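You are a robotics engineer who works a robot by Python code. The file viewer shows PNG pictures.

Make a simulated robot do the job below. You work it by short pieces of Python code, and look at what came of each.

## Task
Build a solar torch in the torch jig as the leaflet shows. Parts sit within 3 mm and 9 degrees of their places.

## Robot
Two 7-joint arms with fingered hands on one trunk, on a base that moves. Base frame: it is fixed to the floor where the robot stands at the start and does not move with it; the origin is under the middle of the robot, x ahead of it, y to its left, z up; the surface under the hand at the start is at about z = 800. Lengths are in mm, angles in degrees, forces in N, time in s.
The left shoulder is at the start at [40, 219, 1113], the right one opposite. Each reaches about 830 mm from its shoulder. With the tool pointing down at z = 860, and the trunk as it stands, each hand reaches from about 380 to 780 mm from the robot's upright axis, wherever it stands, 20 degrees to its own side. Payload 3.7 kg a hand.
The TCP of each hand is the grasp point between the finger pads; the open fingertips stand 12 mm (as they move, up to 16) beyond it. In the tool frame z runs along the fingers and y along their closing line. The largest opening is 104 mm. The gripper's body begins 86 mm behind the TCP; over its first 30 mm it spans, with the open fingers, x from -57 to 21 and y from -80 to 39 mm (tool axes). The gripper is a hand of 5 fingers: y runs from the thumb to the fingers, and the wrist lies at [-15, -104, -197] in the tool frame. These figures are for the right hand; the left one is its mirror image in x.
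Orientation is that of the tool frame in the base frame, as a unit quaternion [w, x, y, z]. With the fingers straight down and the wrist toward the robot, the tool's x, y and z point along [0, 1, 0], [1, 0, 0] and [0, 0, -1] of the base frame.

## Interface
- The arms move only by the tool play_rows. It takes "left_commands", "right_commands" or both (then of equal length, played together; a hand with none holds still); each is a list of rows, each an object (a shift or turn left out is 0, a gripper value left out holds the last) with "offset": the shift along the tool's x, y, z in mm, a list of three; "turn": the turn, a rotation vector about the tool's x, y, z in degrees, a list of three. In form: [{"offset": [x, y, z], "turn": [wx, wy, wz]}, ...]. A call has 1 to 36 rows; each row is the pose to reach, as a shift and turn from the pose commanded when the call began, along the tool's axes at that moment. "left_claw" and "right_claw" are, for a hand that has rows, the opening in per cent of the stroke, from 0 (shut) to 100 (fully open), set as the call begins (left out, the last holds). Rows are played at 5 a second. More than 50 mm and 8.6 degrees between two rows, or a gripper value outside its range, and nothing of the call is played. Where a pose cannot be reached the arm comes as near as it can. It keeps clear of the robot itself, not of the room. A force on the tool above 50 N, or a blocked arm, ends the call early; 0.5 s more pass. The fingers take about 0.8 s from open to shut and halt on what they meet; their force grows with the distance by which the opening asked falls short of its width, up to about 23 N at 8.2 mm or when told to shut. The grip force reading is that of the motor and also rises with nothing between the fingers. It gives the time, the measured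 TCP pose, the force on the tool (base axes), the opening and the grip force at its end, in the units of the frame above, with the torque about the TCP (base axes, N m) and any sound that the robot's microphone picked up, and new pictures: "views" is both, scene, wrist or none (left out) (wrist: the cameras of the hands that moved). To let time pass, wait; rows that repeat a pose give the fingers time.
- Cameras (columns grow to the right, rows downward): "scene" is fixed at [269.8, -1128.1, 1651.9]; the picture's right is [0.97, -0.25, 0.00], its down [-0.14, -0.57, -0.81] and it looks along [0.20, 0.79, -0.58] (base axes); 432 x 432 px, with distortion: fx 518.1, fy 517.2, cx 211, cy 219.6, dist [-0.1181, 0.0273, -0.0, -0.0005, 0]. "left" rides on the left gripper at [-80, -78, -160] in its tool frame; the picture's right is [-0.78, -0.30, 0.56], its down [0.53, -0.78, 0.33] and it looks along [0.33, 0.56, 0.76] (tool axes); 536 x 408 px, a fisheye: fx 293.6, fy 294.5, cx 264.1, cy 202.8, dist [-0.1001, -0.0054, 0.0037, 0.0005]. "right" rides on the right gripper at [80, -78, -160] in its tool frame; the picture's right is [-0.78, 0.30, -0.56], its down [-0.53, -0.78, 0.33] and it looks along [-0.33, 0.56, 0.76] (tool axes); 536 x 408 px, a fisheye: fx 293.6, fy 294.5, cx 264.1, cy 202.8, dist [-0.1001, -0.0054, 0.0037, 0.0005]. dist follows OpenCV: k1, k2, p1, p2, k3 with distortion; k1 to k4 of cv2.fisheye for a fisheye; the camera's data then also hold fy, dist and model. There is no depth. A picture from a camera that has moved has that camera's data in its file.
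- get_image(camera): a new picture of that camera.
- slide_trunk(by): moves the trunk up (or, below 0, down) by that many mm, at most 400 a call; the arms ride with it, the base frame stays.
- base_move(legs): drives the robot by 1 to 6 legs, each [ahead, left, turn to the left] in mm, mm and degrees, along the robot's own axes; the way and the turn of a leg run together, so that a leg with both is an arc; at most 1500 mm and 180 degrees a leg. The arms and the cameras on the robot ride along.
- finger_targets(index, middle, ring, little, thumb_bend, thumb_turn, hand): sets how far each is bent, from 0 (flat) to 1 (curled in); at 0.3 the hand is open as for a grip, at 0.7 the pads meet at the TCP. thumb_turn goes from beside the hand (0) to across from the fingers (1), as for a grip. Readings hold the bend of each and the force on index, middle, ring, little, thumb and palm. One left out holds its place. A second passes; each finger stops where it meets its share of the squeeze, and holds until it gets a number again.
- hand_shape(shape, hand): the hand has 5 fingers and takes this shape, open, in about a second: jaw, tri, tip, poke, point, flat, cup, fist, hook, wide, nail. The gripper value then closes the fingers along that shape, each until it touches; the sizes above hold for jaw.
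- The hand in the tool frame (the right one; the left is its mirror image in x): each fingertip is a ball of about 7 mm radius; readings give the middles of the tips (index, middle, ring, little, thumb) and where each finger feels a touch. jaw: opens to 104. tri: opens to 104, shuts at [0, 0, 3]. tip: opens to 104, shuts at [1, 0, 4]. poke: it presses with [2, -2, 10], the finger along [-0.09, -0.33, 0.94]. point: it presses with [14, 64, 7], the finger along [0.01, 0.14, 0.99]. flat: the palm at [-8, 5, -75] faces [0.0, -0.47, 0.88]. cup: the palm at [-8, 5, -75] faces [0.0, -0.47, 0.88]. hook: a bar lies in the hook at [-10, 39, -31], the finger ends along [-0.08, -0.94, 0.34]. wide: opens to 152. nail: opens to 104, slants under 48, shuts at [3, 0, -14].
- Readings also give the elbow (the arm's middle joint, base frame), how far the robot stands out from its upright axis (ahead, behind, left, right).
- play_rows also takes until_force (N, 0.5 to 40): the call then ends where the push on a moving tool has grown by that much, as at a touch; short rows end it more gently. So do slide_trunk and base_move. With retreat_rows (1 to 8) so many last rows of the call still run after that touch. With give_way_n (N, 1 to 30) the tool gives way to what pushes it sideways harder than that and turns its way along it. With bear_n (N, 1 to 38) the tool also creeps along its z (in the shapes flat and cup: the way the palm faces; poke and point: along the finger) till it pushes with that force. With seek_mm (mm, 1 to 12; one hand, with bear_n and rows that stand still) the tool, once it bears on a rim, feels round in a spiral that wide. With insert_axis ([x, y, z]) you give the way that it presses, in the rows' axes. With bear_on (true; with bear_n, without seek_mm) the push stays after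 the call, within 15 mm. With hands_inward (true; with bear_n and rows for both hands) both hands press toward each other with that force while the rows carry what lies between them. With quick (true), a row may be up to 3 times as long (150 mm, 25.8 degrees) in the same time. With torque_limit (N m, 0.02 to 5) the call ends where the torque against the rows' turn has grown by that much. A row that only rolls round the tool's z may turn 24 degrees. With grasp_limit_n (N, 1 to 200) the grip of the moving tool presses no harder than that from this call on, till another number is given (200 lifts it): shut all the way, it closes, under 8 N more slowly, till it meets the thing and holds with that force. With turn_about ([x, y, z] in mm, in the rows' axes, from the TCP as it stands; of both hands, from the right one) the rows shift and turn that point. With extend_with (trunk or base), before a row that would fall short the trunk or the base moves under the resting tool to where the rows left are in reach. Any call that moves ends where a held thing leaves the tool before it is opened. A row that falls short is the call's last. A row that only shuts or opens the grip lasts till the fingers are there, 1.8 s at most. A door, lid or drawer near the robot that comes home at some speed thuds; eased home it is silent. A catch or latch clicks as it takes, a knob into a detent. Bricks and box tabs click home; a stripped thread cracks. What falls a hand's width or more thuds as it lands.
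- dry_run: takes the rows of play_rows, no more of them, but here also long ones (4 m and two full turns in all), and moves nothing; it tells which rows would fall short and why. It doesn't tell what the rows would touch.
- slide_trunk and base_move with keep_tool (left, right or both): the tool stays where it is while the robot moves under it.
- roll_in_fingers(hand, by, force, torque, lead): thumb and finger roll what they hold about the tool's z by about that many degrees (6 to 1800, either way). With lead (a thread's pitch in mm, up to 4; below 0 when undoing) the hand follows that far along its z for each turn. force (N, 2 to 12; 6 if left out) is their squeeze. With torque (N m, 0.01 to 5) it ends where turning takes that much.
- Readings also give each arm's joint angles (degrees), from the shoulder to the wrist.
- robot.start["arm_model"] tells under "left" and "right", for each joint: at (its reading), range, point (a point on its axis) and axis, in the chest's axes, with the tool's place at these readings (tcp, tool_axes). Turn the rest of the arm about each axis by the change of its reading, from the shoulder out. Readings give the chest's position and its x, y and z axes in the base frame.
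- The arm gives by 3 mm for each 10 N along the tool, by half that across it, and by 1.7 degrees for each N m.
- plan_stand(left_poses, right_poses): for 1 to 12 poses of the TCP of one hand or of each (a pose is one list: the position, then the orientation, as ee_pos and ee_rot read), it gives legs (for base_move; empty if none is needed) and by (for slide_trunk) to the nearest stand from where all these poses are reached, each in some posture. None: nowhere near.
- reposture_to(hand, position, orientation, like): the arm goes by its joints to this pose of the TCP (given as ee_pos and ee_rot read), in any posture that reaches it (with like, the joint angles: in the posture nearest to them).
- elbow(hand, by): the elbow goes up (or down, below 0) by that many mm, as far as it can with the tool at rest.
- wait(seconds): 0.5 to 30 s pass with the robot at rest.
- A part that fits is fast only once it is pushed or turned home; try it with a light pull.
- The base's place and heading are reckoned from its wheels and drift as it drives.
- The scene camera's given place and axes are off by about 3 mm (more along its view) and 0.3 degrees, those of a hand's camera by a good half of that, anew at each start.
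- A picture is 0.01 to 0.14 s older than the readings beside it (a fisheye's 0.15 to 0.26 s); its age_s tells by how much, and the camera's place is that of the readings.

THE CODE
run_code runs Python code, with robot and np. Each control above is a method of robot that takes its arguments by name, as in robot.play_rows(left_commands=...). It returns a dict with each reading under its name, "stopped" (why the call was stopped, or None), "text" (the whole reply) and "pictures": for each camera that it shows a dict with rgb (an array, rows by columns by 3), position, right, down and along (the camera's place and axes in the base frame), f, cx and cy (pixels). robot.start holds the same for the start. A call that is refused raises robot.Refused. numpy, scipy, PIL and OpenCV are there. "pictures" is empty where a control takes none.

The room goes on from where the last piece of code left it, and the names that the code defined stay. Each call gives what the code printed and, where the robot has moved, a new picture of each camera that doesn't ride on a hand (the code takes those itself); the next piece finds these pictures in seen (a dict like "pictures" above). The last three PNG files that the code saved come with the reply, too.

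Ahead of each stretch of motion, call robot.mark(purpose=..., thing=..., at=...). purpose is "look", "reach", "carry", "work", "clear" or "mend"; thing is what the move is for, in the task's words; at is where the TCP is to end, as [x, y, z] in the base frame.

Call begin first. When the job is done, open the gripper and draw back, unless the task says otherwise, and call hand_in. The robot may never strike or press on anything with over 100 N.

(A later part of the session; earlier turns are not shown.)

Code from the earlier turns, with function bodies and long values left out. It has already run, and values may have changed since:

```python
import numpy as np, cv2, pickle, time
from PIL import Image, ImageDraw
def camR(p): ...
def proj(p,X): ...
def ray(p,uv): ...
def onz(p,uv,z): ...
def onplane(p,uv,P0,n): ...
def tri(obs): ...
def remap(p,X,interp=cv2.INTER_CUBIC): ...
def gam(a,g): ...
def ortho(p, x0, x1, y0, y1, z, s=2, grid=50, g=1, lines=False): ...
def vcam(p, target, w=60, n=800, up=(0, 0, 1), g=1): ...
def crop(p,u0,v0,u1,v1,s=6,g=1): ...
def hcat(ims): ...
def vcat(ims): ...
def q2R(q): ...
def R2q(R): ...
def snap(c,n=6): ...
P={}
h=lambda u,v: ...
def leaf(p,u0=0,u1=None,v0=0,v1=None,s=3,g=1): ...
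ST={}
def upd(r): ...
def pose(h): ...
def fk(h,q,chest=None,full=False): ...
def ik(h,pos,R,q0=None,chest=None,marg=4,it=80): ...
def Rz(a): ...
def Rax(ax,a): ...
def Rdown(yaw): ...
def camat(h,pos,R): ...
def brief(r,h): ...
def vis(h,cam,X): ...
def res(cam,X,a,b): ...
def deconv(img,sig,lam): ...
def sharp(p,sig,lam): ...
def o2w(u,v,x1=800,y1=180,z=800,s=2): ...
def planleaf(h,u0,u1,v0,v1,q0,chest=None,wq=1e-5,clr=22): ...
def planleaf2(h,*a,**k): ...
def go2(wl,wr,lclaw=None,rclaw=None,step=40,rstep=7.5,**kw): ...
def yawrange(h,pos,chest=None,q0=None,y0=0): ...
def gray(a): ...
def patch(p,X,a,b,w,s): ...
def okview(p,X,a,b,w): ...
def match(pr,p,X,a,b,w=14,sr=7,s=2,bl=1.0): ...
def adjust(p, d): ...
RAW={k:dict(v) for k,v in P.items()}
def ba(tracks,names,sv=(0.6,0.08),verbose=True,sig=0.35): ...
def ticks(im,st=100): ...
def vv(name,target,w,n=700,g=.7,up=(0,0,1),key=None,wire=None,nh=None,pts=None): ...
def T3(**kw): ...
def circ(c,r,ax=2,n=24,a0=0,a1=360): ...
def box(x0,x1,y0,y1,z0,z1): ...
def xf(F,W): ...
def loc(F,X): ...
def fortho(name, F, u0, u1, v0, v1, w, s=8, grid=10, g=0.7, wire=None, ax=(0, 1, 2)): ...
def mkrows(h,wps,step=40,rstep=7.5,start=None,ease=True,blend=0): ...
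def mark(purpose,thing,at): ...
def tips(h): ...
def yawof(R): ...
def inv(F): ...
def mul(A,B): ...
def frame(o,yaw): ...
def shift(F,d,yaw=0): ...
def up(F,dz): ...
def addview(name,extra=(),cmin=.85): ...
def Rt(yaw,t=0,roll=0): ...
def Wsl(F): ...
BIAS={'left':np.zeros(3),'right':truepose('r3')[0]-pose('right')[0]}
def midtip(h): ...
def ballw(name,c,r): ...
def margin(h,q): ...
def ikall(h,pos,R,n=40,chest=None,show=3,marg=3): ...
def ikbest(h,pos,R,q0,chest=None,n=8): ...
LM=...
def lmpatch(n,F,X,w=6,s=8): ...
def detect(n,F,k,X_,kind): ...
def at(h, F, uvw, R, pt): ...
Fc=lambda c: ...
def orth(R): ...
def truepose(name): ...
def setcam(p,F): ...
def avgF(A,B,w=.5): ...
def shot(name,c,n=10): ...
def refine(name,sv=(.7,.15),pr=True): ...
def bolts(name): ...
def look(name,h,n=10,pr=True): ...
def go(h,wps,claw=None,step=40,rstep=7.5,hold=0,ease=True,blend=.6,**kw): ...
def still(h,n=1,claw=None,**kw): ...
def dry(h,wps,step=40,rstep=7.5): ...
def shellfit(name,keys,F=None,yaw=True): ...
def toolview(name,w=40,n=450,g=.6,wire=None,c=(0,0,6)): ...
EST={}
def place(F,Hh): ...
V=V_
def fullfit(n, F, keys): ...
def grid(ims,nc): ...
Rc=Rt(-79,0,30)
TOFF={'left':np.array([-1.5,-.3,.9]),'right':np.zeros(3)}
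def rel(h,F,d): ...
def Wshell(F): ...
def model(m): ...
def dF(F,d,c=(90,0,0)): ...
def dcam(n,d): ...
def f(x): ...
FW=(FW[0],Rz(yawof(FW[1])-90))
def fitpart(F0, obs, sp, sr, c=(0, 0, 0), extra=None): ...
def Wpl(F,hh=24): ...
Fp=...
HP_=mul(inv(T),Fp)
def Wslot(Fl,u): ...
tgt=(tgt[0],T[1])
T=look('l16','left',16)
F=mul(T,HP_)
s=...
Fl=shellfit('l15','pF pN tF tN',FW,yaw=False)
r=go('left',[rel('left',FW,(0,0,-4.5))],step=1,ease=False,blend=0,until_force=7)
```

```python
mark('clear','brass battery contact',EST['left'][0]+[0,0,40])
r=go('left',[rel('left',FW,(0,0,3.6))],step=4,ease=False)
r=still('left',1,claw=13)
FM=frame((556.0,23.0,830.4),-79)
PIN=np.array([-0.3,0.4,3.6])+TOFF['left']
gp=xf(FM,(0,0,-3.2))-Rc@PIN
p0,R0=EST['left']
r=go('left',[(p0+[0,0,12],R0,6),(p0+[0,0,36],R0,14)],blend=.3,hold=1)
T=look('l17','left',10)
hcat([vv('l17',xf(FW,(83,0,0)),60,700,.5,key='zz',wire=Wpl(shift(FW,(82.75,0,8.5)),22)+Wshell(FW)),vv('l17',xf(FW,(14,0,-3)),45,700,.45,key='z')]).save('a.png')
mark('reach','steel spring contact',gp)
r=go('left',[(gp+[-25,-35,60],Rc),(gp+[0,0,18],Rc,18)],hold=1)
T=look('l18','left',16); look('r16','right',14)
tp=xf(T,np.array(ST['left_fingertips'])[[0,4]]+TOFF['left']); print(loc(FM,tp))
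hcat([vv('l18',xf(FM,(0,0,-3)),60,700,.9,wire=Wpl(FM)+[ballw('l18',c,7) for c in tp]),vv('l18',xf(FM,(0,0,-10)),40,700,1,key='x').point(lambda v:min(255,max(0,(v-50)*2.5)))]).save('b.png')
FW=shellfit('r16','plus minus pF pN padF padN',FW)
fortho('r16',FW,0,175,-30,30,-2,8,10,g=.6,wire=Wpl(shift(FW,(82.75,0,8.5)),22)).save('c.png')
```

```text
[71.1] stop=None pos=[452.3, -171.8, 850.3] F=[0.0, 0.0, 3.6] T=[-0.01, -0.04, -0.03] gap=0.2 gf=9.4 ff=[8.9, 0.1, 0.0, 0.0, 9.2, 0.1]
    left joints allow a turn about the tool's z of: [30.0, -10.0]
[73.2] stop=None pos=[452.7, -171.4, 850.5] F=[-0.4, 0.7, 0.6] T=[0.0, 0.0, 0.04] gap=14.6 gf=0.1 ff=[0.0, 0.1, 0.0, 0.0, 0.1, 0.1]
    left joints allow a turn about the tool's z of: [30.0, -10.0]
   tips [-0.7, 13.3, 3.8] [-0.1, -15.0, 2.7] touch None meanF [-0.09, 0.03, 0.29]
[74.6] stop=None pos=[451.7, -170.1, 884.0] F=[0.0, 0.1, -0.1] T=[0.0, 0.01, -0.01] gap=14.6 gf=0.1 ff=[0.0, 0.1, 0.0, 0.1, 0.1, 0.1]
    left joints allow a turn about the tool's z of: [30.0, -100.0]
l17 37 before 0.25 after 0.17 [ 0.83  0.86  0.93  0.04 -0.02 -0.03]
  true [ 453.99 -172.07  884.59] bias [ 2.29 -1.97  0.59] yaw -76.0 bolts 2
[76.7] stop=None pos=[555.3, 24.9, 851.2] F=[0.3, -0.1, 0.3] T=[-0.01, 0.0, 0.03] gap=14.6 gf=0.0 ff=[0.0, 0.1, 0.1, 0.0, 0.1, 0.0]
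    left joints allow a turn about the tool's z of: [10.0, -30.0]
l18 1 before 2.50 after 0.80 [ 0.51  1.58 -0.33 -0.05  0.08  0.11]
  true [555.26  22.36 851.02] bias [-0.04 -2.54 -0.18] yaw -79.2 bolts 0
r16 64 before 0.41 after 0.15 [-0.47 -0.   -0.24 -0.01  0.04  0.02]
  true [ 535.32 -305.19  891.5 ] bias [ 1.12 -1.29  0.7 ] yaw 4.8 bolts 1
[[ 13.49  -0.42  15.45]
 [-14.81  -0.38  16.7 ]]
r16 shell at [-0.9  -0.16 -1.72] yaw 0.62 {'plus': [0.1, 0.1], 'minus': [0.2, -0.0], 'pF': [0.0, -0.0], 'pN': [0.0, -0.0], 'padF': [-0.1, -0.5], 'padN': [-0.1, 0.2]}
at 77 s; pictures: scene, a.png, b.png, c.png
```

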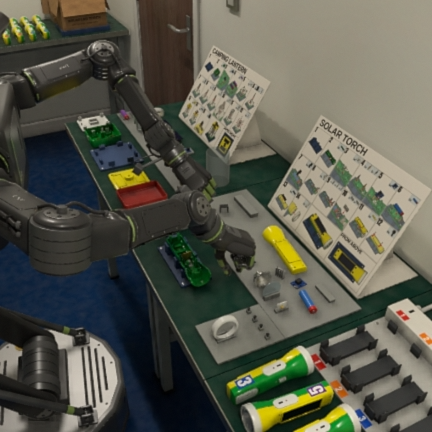

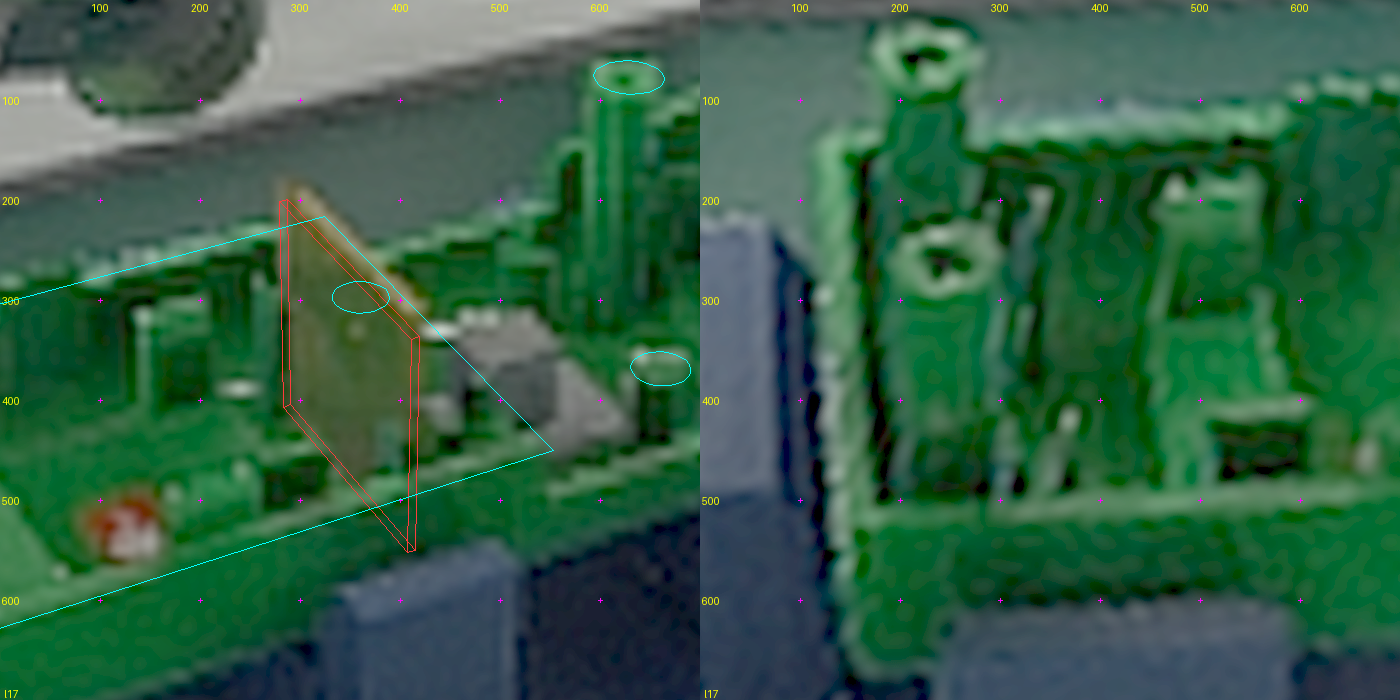

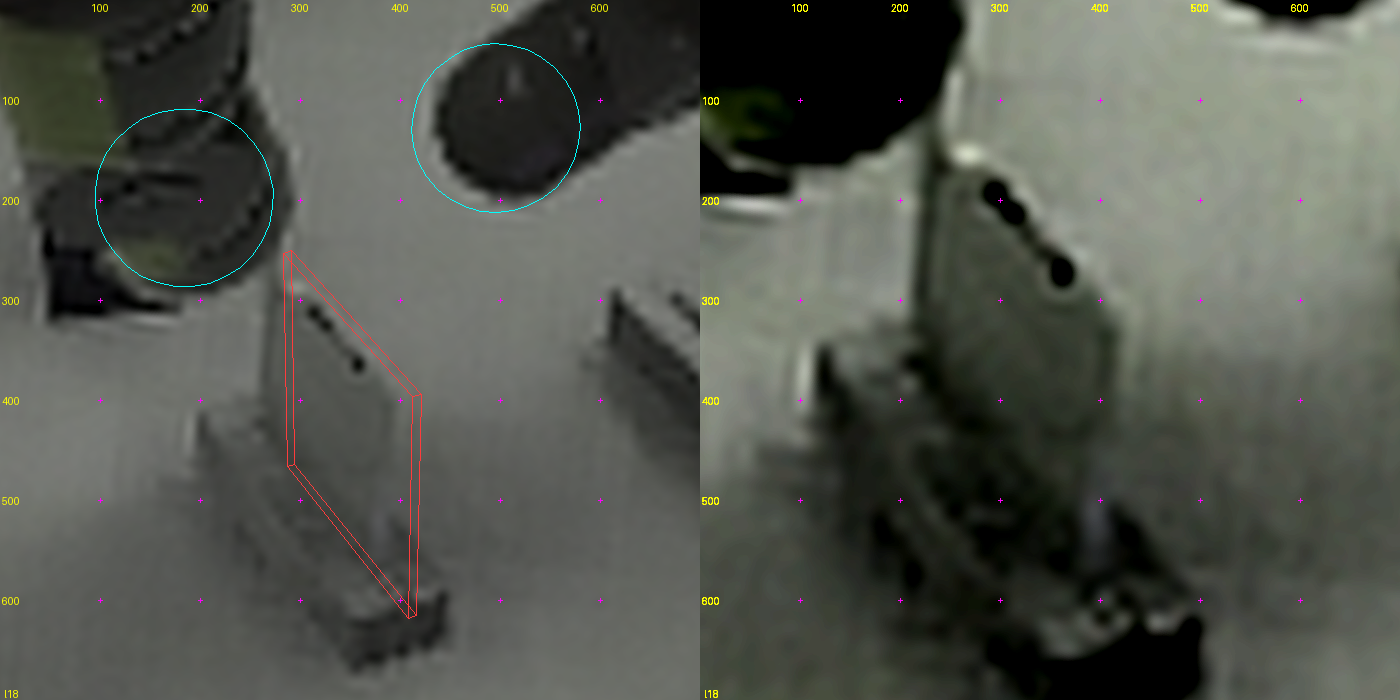

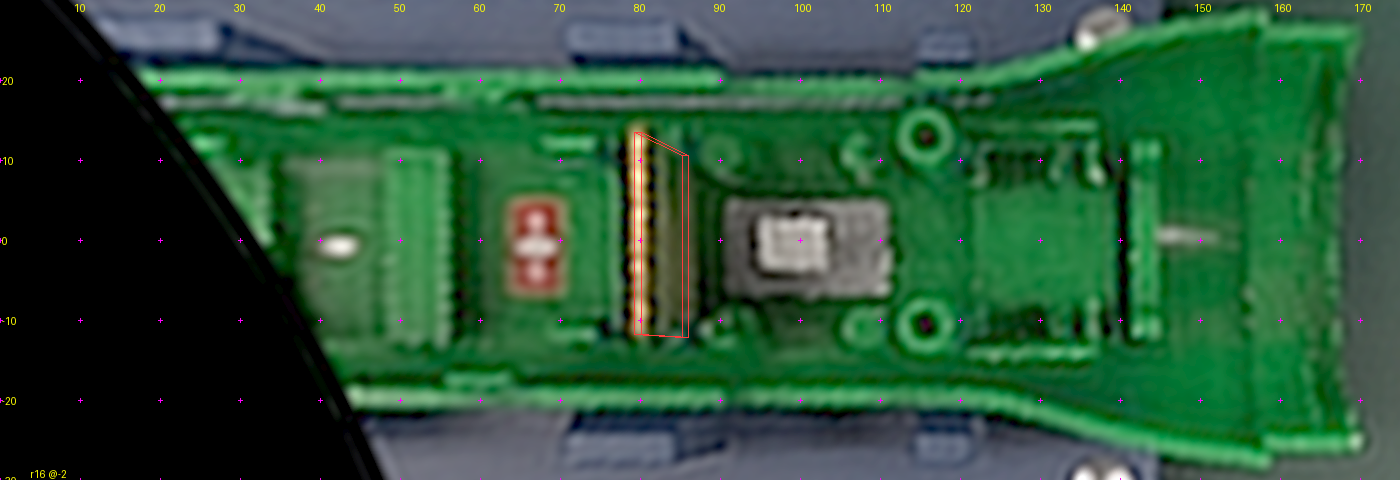

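```python
vv('l17',xf(FW,(14,0,-3)),45,700,.45,key='z'); Fl=shellfit('l17','pF pN tF tN',FW,yaw=False)
for nm,uv,v_ in[('nA',(309,428),-10),('nB',(370,415),-10),('fA',(305,208),13),('fB',(342,192),13)]:
    print(nm,loc(Fl,onplane(V['z'],np.array(uv,float),xf(Fl,(0,0,-1.5)),(0,0,1))))
FMl=shift(FM,(-1.5,-0.6,-0.6))
g=rel('left',FM,(-2.4,-0.2,-19.8))
r=go('left',[(g[0]+[0,0,12],g[1],5),(g[0],g[1],6)],blend=.3)
r=still('left',1,claw=0,grasp_limit_n=9)
T=look('l19','left',12)
HM=mul(inv(g),FMl); print(HM[0])
hcat([vv('l19',xf(FM,(0,0,-8)),50,700,.9,wire=Wpl(mul(T,HM))),vv('l19',xf(FM,(0,0,-8)),50,700,1,key='x').point(lambda v:min(255,max(0,(v-30)*2.5)))]).save('b.png')
```

```text
l17 shell at [-0.89 -0.3  -1.72] yaw 0.62 {'pF': [-0.5, -0.5], 'pN': [0.2, 0.4], 'tF': [0.0, -0.0], 'tN': [0.0, -0.0]}
nA [10.65 -9.35 -1.5 ]
nB [14.51 -8.42 -1.5 ]
fA [12.19 13.87 -1.5 ]
fB [14.83 15.51 -1.5 ]
[78.1] stop=None pos=[552.9, 25.0, 830.3] F=[-0.1, 0.2, 0.7] T=[-0.02, 0.0, -0.01] gap=14.6 gf=0.1 ff=[0.0, 0.0, 0.0, 0.0, 0.0, 0.0]
    left joints allow a turn about the tool's z of: [10.0, -30.0]
[79.2] stop=None pos=[553.0, 24.5, 830.4] F=[0.6, -2.0, 0.4] T=[-0.05, 0.01, -0.03] gap=0.8 gf=9.0 ff=[7.0, 0.0, 0.0, 0.0, 5.9, 0.0]
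    left joints allow a turn about the tool's z of: [10.0, -30.0]
   tips [-1.9, 6.0, 4.3] [-0.3, -6.5, 2.2] touch [[-3.1, 2.4, 6.7], None, None, None, [0.4, -0.1, 3.3]] meanF [0.18, -0.25, 0.33]
l19 58 before 0.75 after 0.16 [ 0.8   1.74 -1.34  0.04 -0.04 -0.18]
  true [554.05  23.11 832.32] bias [ 1.05 -1.39  1.92] yaw -79.1 bolts 0
[-0.32  0.41  1.45]
at 79 s; pictures: scene, b.png
```

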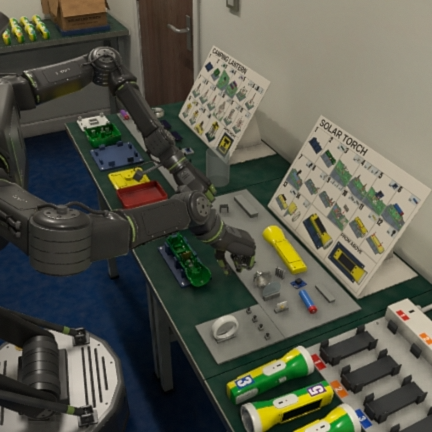

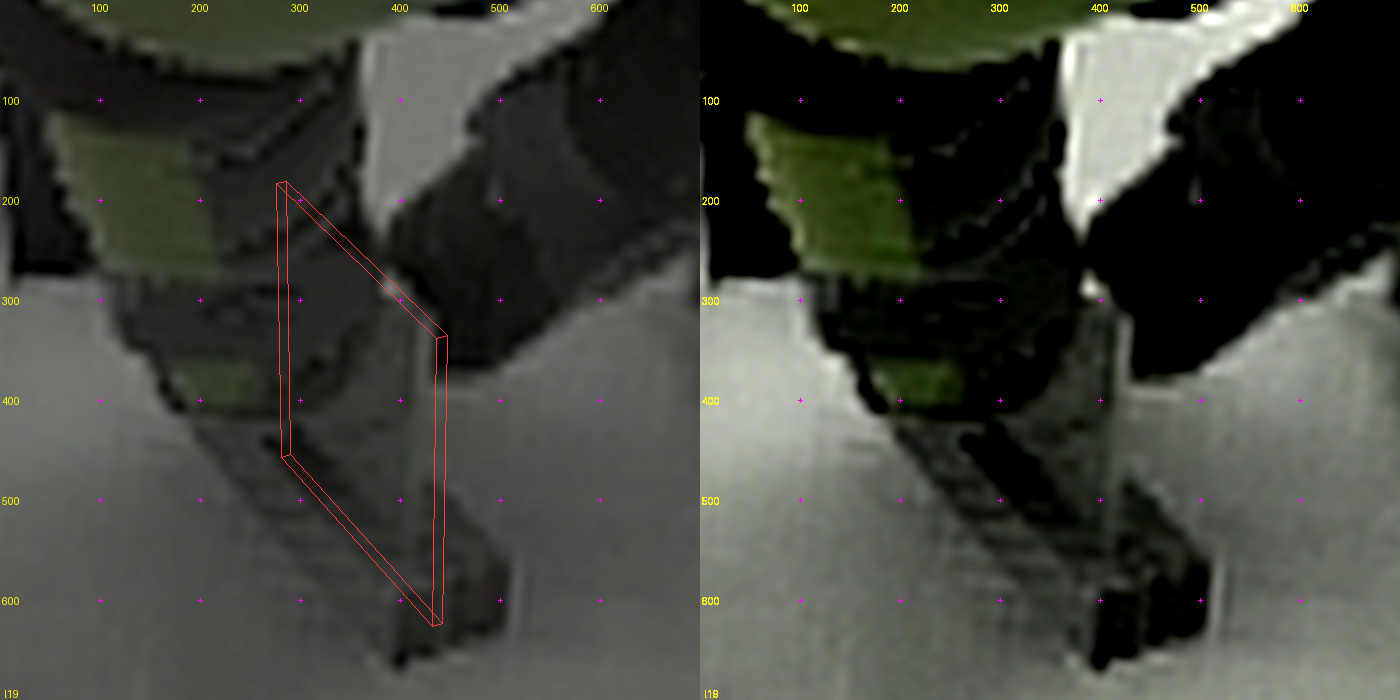

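```python
HM=mul(HM,(np.array([-0.8,0,0.8]),np.eye(3)))
tgt=place(shift(FW,(13.15,0,10.5)),HM)
mark('carry','steel spring contact',tgt[0])
p0,R0=EST['left']; du=FW[1][:,0]
r=go('left',[(p0+[0,0,14],R0,8),(p0+[-10,-12,55],R0,25),(tgt[0]+[12,0,50]+8*du,tgt[1]),(tgt[0]+[0,0,44]+7*du,tgt[1],15),(tgt[0]+[0,0,24]+7*du,tgt[1],10)],hold=1,blend=.4)
print(r['left_fingertips'][0],r['left_fingertips'][4],r.get('left_touch'))
T=look('l20','left',30); look('r17','right',12); Fl=shellfit('l20','pF pN tF tN',FW,yaw=False)
F=mul(T,HM); print(loc(Fl,F[0]))
hcat([vv('l20',xf(F,(0,0,-20)),56,700,.5,key='zz',wire=Wpl(F)+Wslot(Fl,13.15)+Wshell(Fl)),vv('l20',xf(F,(0,0,-18)),44,700,.5,key='z')]).save('a.png')
Image.fromarray(gam(P['l20']['rgb'],.7)).resize((1072,816),Image.BICUBIC).save('b.png')
```

```text
[82.3] stop=None pos=[443.1, -109.5, 874.6] F=[-0.4, 0.5, -0.8] T=[-0.04, -0.02, 0.0] gap=0.3 gf=8.8 ff=[7.1, 0.1, 0.0, 0.0, 6.8, 0.1]
    left joints allow a turn about the tool's z of: [20.0, -120.0]
[-1.4, 5.0, 3.1] [-0.4, -4.9, 2.4] [[-1.1, 0.5, 3.3], None, None, None, [-0.4, -0.3, 3.6]]
l20 34 before 0.58 after 0.20 [ 2.07  0.71  0.03  0.01 -0.05 -0.04]
  true [ 444.82 -111.24  876.65] bias [ 1.72 -1.74  2.05] yaw -79.1 bolts 3
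r17 63 before 0.41 after 0.11 [-0.46 -0.13 -0.34 -0.02  0.03  0.  ]
  true [ 535.28 -305.2   891.57] bias [ 0.98 -1.3   0.77] yaw 4.8 bolts 1
l20 shell at [-0.52 -0.43 -1.72] yaw 0.62 {'pF': [0.6, 0.5], 'pN': [-0.1, -0.6], 'tF': [0.0, 0.2], 'tN': [-0.1, -0.2]}
[18.46  1.93 33.45]
at 82 s; pictures: scene, a.png, b.png
```

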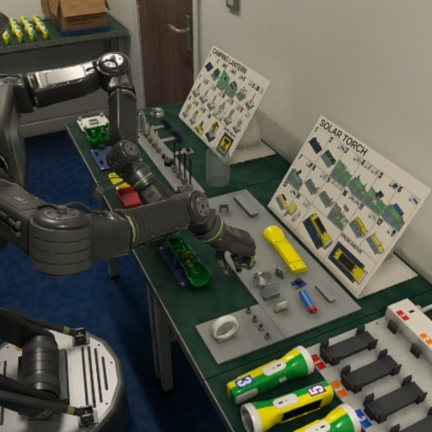

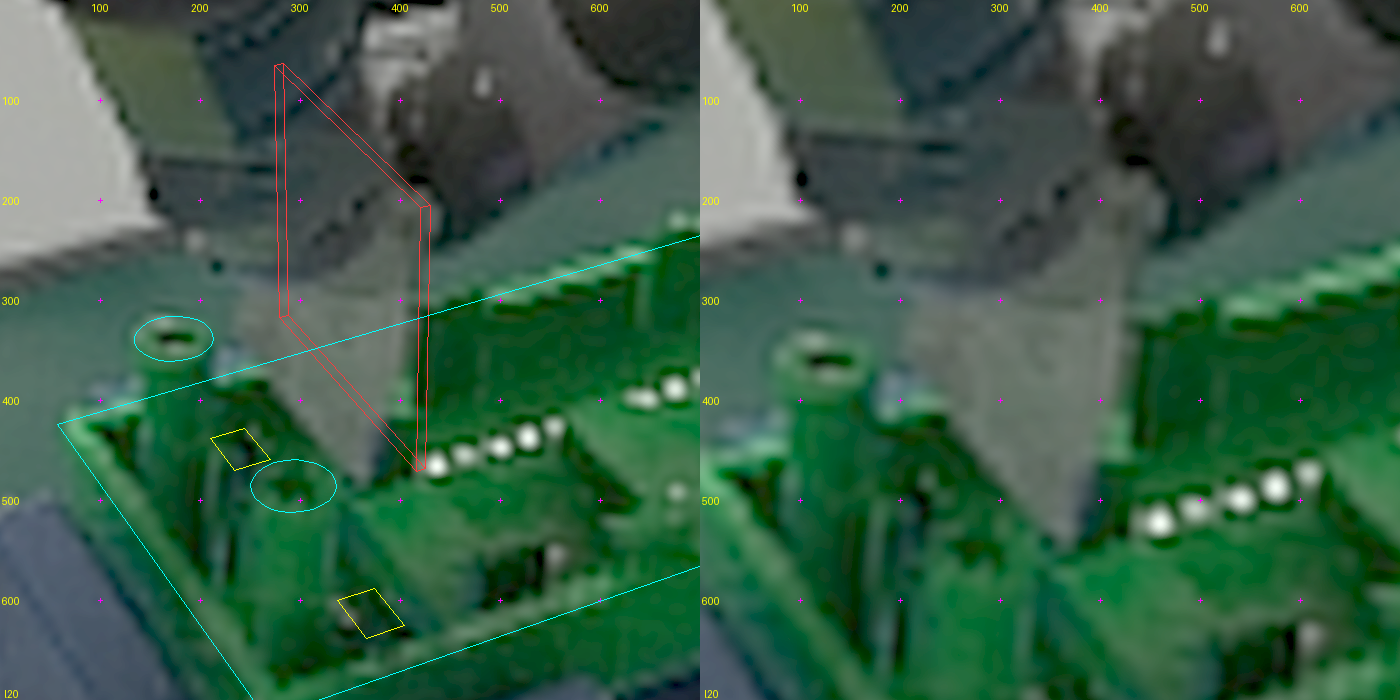

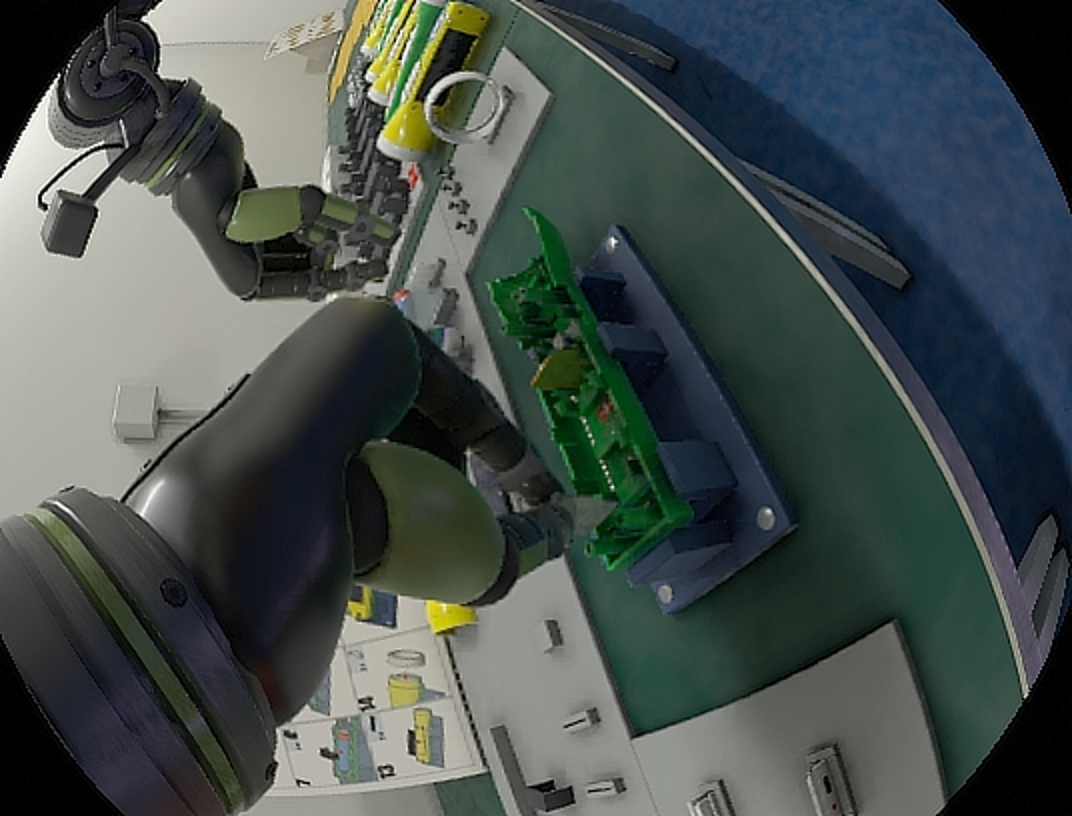

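```python
Fp=fitpart(F,[('z',(-.4,-12,0),(441,188)),('z',(-.4,-12,-24),(364,552)),('z',(-.4,12,-24),(203,370))],np.array([.7,.8,.8]),np.array([3.5,12,6]),c=(0,0,-4))
print('top',loc(Fl,Fp[0]),'bottom',loc(Fl,xf(Fp,np.array([[0,-12,-24],[0,12,-24]]))))
a=vv('l20',xf(F,(0,0,-18)),44,700,.5,key='zz',wire=Wpl(Fp))
HM=mul(inv(T),Fp)
tgt=place(shift(Fl,(13.15,0,10.5)),HM)
r=go('left',[(tgt[0]+[0,0,22]+4*du,tgt[1],4),(tgt[0]+[0,0,15]+0.8*du,tgt[1],4)],rstep=3.5,hold=1,blend=.3)
T=look('l21','left',24); Fl=shellfit('l21','pN tN pF',Fl,yaw=False); F=mul(T,HM)
print('top',loc(Fl,F[0]),'bottom',loc(Fl,xf(F,np.array([[0,-12,-24],[0,12,-24]]))))
hcat([vv('l21',xf(F,(0,0,-18)),44,700,.5,key='zz',wire=Wpl(F)+Wslot(Fl,13.15)+Wshell(Fl)),vv('l21',xf(F,(0,0,-18)),44,700,.5,key='z')]).save('b.png'); a.save('a.png')
```

```text
fit [-0.43 -0.03 -0.39 -3.43 13.53 -1.82] res [ 0.   0.   0.  -0.   0.  -0.1]
top [18.97  2.13 32.94] bottom [[ 13.09 -11.23  10.43]
 [ 13.61  12.72   8.88]]
[84.4] stop=None pos=[439.7, -105.7, 867.8] F=[-0.3, -0.7, -0.8] T=[0.01, 0.0, 0.0] gap=0.4 gf=9.3 ff=[7.3, 0.1, 0.0, 0.1, 7.0, 0.0]
    left joints allow a turn about the tool's z of: [50.0, 0.0]
l21 25 before 0.78 after 0.21 [ 1.1   1.74 -0.02  0.02 -0.03  0.02]
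  true [ 441.47 -107.02  869.7 ] bias [ 1.77 -1.32  1.9 ] yaw -77.9 bolts 0
l21 shell at [-1.97 -1.99 -1.72] yaw 0.62 {'pN': [0.0, 1.1], 'tN': [1.1, -0.1], 'pF': [-1.2, -2.1]}
top [15.9   1.26 26.09] bottom [[ 15.86 -10.73   2.08]
 [ 15.89  13.27   2.1 ]]
at 84 s; pictures: scene, b.png, a.png
```

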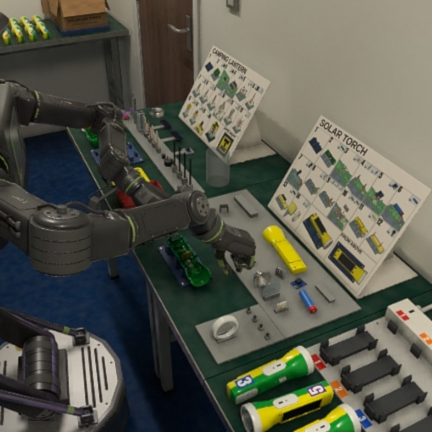

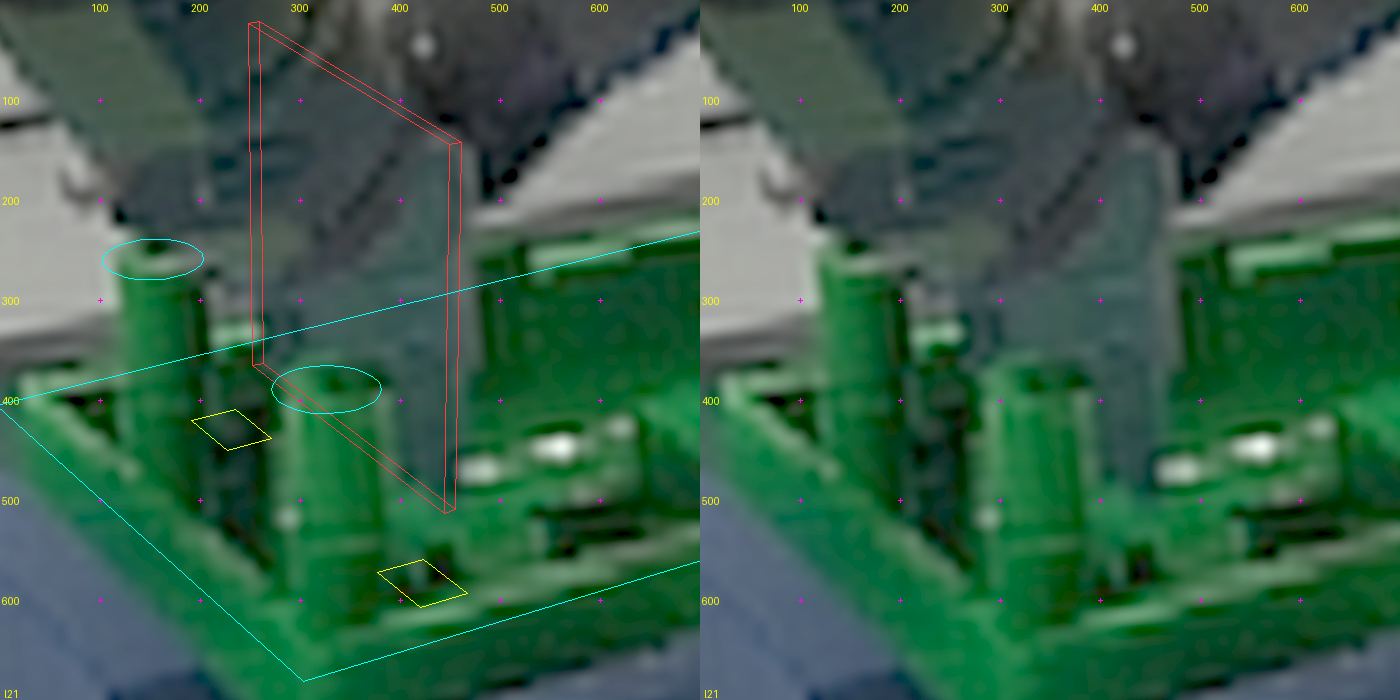

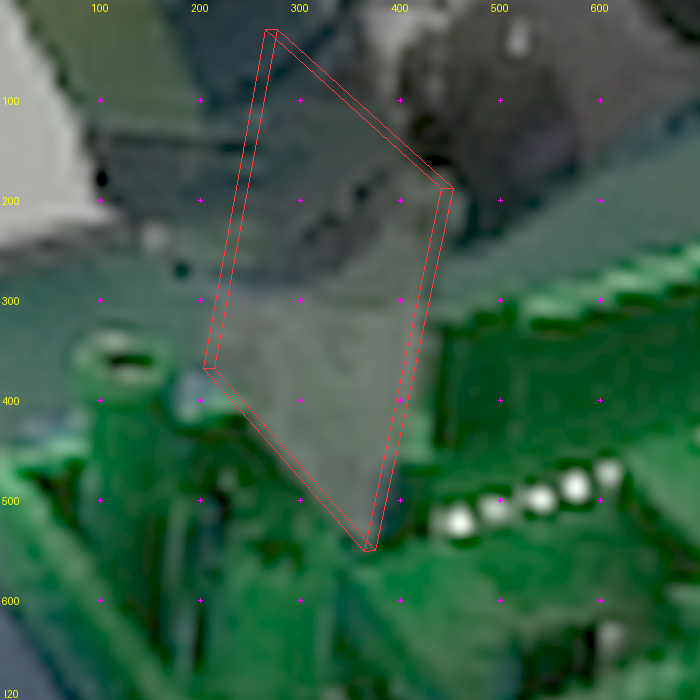

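```python
Fl=fitpart(FW,[('z',LM['tN'],(339,381)),('z',LM['tF'],(162,251))],np.array([1,.5,.5]),np.array([.2,.1,.3]),c=(10,0,0))
Fp=fitpart(F,[('z',(-.4,-12,0),(456,146)),('z',(-.4,-12,-24),(452,500)),('z',(-.4,12,-24),(258,358))],np.array([.5,.5,.5]),np.array([2,3,2]),c=(0,0,-4))
print('top',loc(Fl,Fp[0]),'bottom',loc(Fl,xf(Fp,np.array([[0,-12,-24],[0,12,-24]]))))
vv('l21',xf(F,(0,0,-18)),44,700,.45,key='zz',wire=Wpl(Fp)+Wslot(Fl,13.15)+Wshell(Fl)).save('a.png')
```

```text
fit [ 0.47 -0.28 -0.34  0.02  0.    0.04] res [-0.2 -0.1  0.1 -0. ]
fit [ 0.26  0.08  0.23  0.8  -1.33  0.73] res [-0.1 -0.2  0.1  0.4 -0.  -0.1]
top [14.51 -0.25 26.67] bottom [[ 15.17 -11.9    2.51]
 [ 14.92  12.09   2.84]]
at 84 s; pictures: a.png
```

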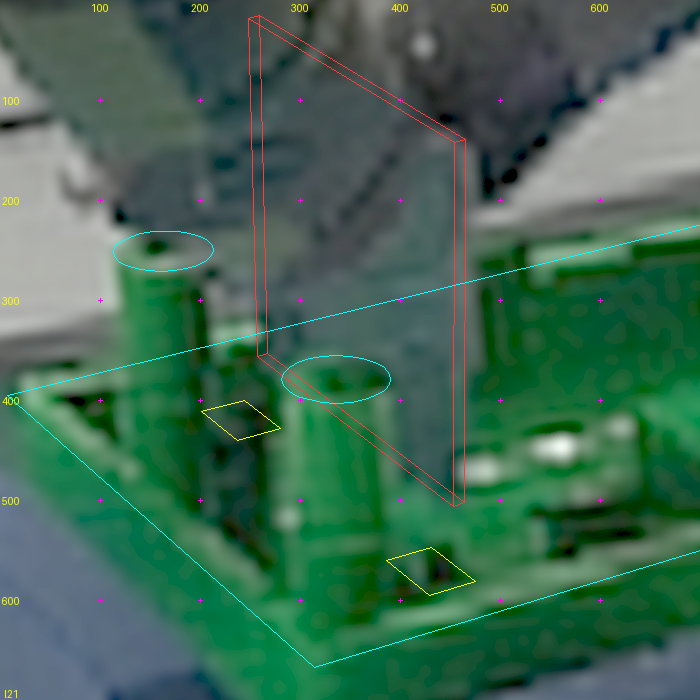

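```python
HM=mul(inv(T),Fp)
a=rel('left',Fl,(-1.7,0,-1.2)); b=rel('left',Fl,(-1.7,0,-16))
r=go('left',[(a[0],a[1],1),(b[0],b[1],1.6)],ease=False,blend=0,until_force=2.5)
print(r['left_fingertips'][0],r['left_fingertips'][4],r.get('left_touch'),loc(Fl,mul(EST['left'],HM)[0]))
T=look('l22','left',20); F=mul(T,HM)
print('top',loc(Fl,F[0]),'bottom',loc(Fl,xf(F,np.array([[0,-12,-24],[0,12,-24]]))))
hcat([vv('l22',xf(F,(0,0,-12)),48,700,.45,key='zz',wire=Wpl(F)+Wslot(Fl,13.15)+Wshell(Fl)),vv('l22',xf(F,(0,0,-12)),48,700,.45,key='z')]).save('b.png')
```

```text
[86.2] stop=stopped in row 7 (left hand): the force on the tool changed by as much as was asked; the commanded pose now lies on the row's line, as far along as the tool got pos=[437.0, -105.4, 864.4] F=[-0.5, 0.8, 1.1] T=[0.0, -0.01, 0.0] gap=0.4 gf=8.8 ff=[8.1, 0.0, 0.0, 0.1, 7.2, 0.0]
    left joints allow a turn about the tool's z of: [50.0, 0.0] | stopped in row 7 (left hand): the force on the tool changed by as much as was asked; the commanded pose now lies on the row's line, as far along as the tool got
[-1.4, 5.0, 3.1] [0.0, -6.1, 1.9] [[-1.2, 1.1, 4.0], None, None, None, [-1.5, -0.4, 2.9]] [13.04 -0.9  23.26]
l22 30 before 0.26 after 0.20 [ 1.79  0.72  0.64  0.02 -0.06 -0.1 ]
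  true [ 440.85 -105.52  865.9 ] bias [ 3.85 -0.12  1.5 ] yaw -77.9 bolts 3
top [12.93 -0.57 22.87] bottom [[ 13.61 -12.23  -1.29]
 [ 13.36  11.76  -0.95]]
at 86 s; pictures: scene, b.png
```

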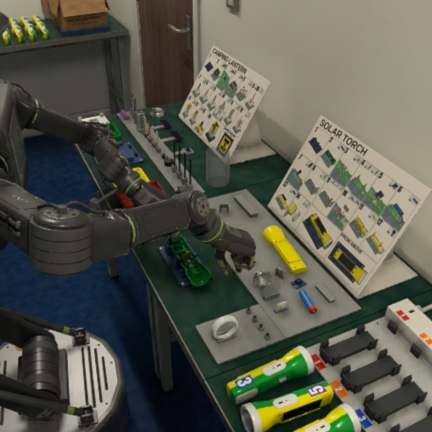

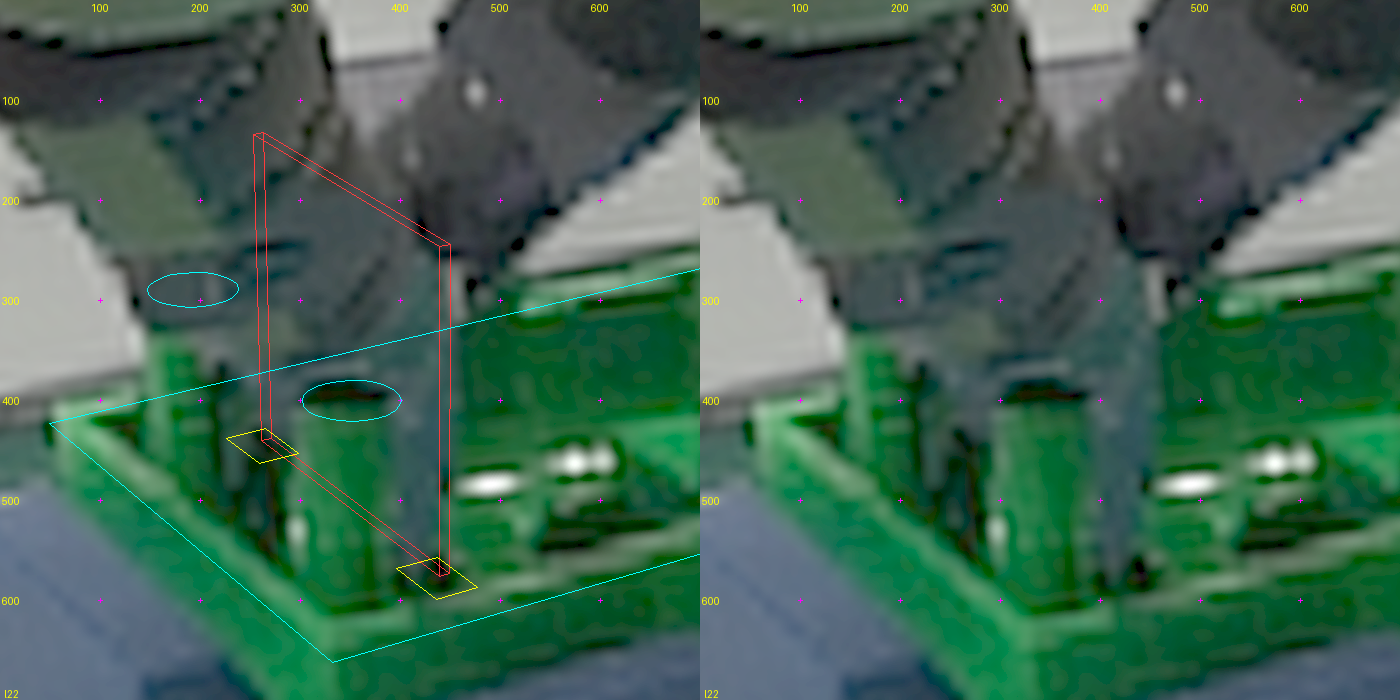

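```python
shot('l22b','left',40); P['l22']['rgb']=deconv((P['l22b']['rgbf']*40+RAW['l22']['rgbf']*20)/60,.7,.002)
def enh(im,lo=2,hi=98):
    a=np.array(im).astype(float); l,h_=np.percentile(a[30:,30:],lo),np.percentile(a[30:,30:],hi); return Image.fromarray(np.clip((a-l)/(h_-l)*255,0,255).astype(np.uint8))
c=xf(Fl,(12.5,-6,3))
hcat([enh(vv('l21',c,34,700,.6,key='z1')),enh(vv('l22',c,34,700,.6,key='z'))]).save('a.png')
hcat([enh(vv('l20',xf(shellfit('l20','pF pN tF tN',FW,yaw=False),(12.5,0,-3)),36,700,.6,key='z0')),enh(vv('l17',xf(shellfit('l17','pF pN tF tN',FW,yaw=False),(12.5,0,-3)),36,700,.6,key='z00'))]).save('b.png')
```

```text
l20 shell at [-0.52 -0.43 -1.72] yaw 0.62 {'pF': [0.6, 0.5], 'pN': [-0.1, -0.6], 'tF': [0.0, 0.2], 'tN': [-0.1, -0.2]}
l17 shell at [-0.89 -0.3  -1.72] yaw 0.62 {'pF': [-0.5, -0.5], 'pN': [0.2, 0.4], 'tF': [0.0, -0.0], 'tN': [0.0, -0.0]}
at 86 s; pictures: a.png, b.png
```

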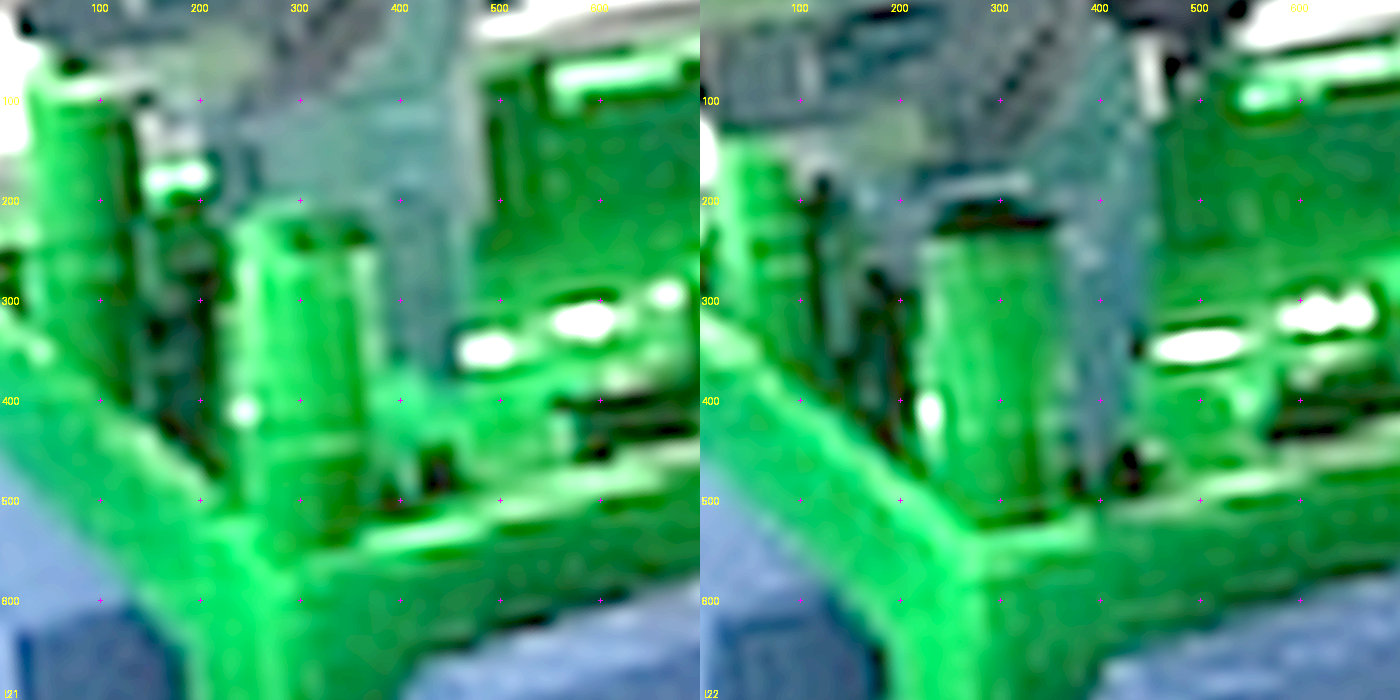

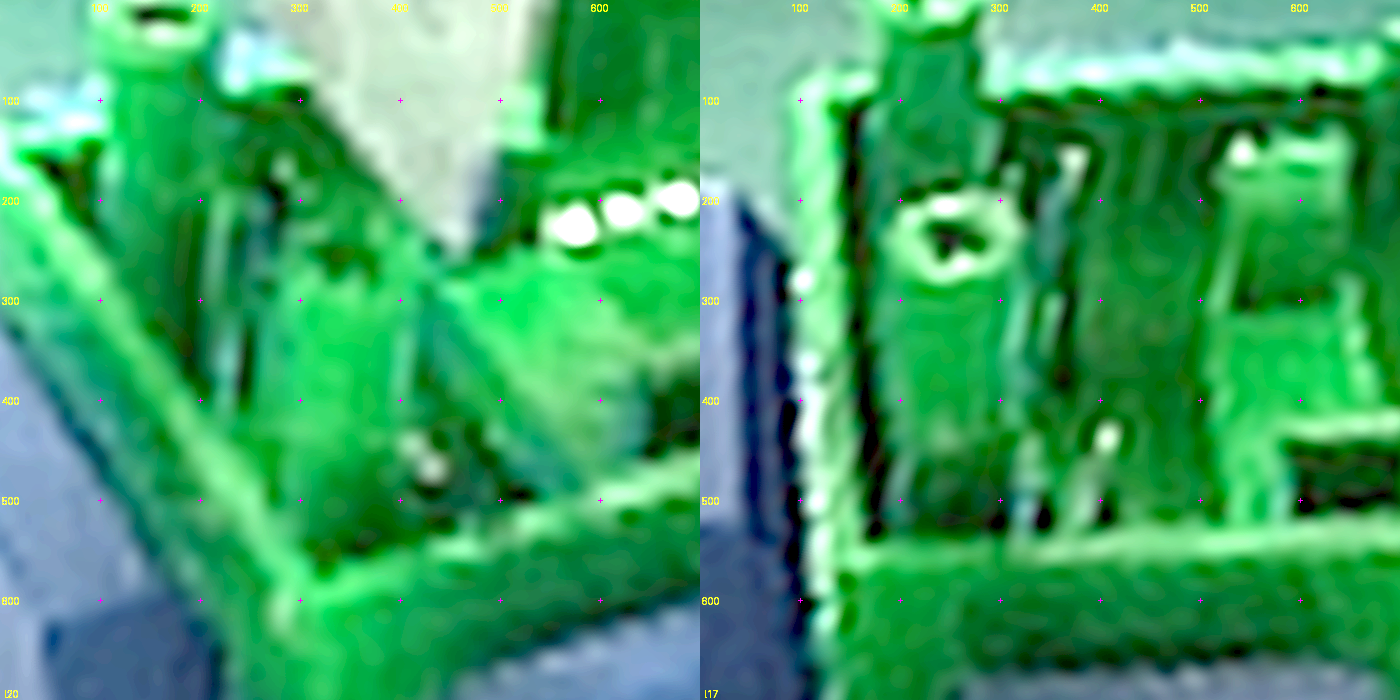

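```python
a=rel('left',Fl,(-1.6,0,-0.8)); b=rel('left',Fl,(-1.6,0,-10))
r=go('left',[(a[0],a[1],.8),(b[0],b[1],1.4)],ease=False,blend=0,until_force=3.5)
print(r['left_fingertips'][0],r['left_fingertips'][4],r.get('left_touch'),loc(Fl,mul(EST['left'],HM)[0]))
T=look('l23','left',30); F=mul(T,HM)
print('top',loc(Fl,F[0]))
hcat([enh(vv('l22',c,34,700,.6,key='z1')),enh(vv('l23',c,34,700,.6,key='z'))]).save('a.png')
```

```text
[87.8] stop=stopped in row 5 (left hand): the force on the tool changed by as much as was asked; the commanded pose now lies on the row's line, as far along as the tool got pos=[437.9, -101.7, 862.2] F=[1.1, 0.1, 0.7] T=[-0.03, 0.0, 0.0] gap=0.4 gf=9.3 ff=[7.9, 0.0, 0.0, 0.0, 7.7, 0.0]
    left joints allow a turn about the tool's z of: [50.0, 0.0] | stopped in row 5 (left hand): the force on the tool changed by as much as was asked; the commanded pose now lies on the row's line, as far along as the tool got
[-1.4, 5.0, 3.1] [0.1, -5.8, 1.9] [[-0.9, 1.7, 4.3], None, None, None, [-1.1, -0.8, 3.2]] [10.86 -0.18 20.66]
l23 22 before 0.83 after 0.11 [ 1.86  1.32  0.06  0.03  0.   -0.04]
  true [ 441.15 -103.16  863.9 ] bias [ 3.25 -1.46  1.7 ] yaw -78.0 bolts 0
top [10.66  0.17 20.87]
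at 88 s; pictures: scene, a.png
```

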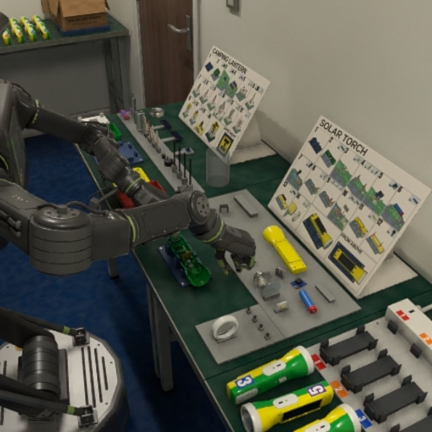

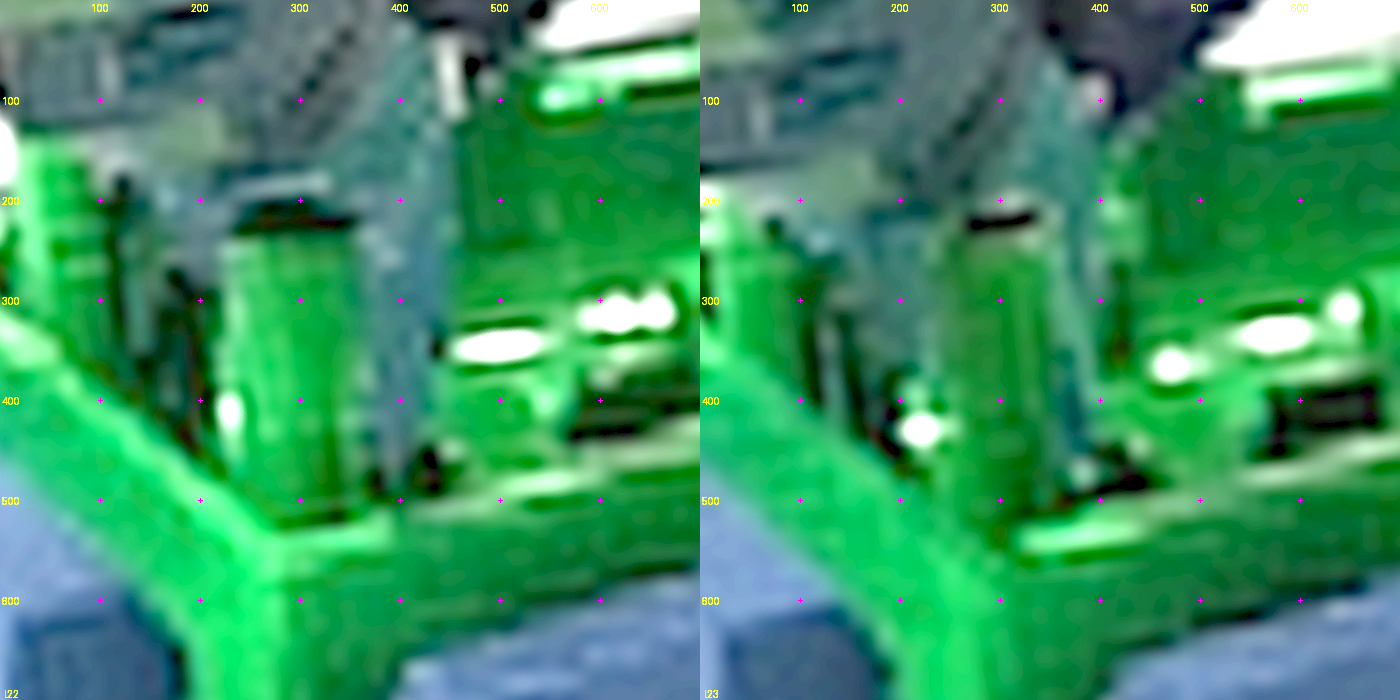

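```python
b=rel('left',Fl,(0.3,-0.3,-6))
r=go('left',[(b[0],b[1],1.2)],ease=False,blend=0,until_force=6)
print(r['left_fingertips'][0],r['left_fingertips'][4],r.get('left_touch'),loc(Fl,mul(EST['left'],HM)[0]))
T=look('l24','left',30); F=mul(T,HM)
print('top',loc(Fl,F[0]))
c2=xf(Fl,(10,-4,8))
hcat([enh(vv('l23',c2,44,700,.6,key='z1')),enh(vv('l24',c2,44,700,.6,key='z'))]).save('a.png')
```

```text
[89.4] stop=None pos=[438.8, -100.5, 859.0] F=[0.4, -1.1, 0.4] T=[-0.01, -0.03, -0.02] gap=0.4 gf=9.6 ff=[8.2, 0.0, 0.0, 0.0, 7.7, 0.1]
    left joints allow a turn about the tool's z of: [50.0, 0.0]
[-1.4, 5.0, 3.1] [0.1, -5.8, 1.9] [[-1.0, 1.3, 3.9], None, None, None, [-1.0, 0.3, 2.6]] [10.56 -0.31 15.  ]
l24 19 before 0.19 after 0.16 [ 1.93  0.99  0.29  0.04 -0.12 -0.05]
  true [ 441.62 -102.27  859.42] bias [ 2.82 -1.77  0.42] yaw -77.9 bolts 0
top [ 9.88  0.8  16.38]
at 89 s; pictures: scene, a.png
```

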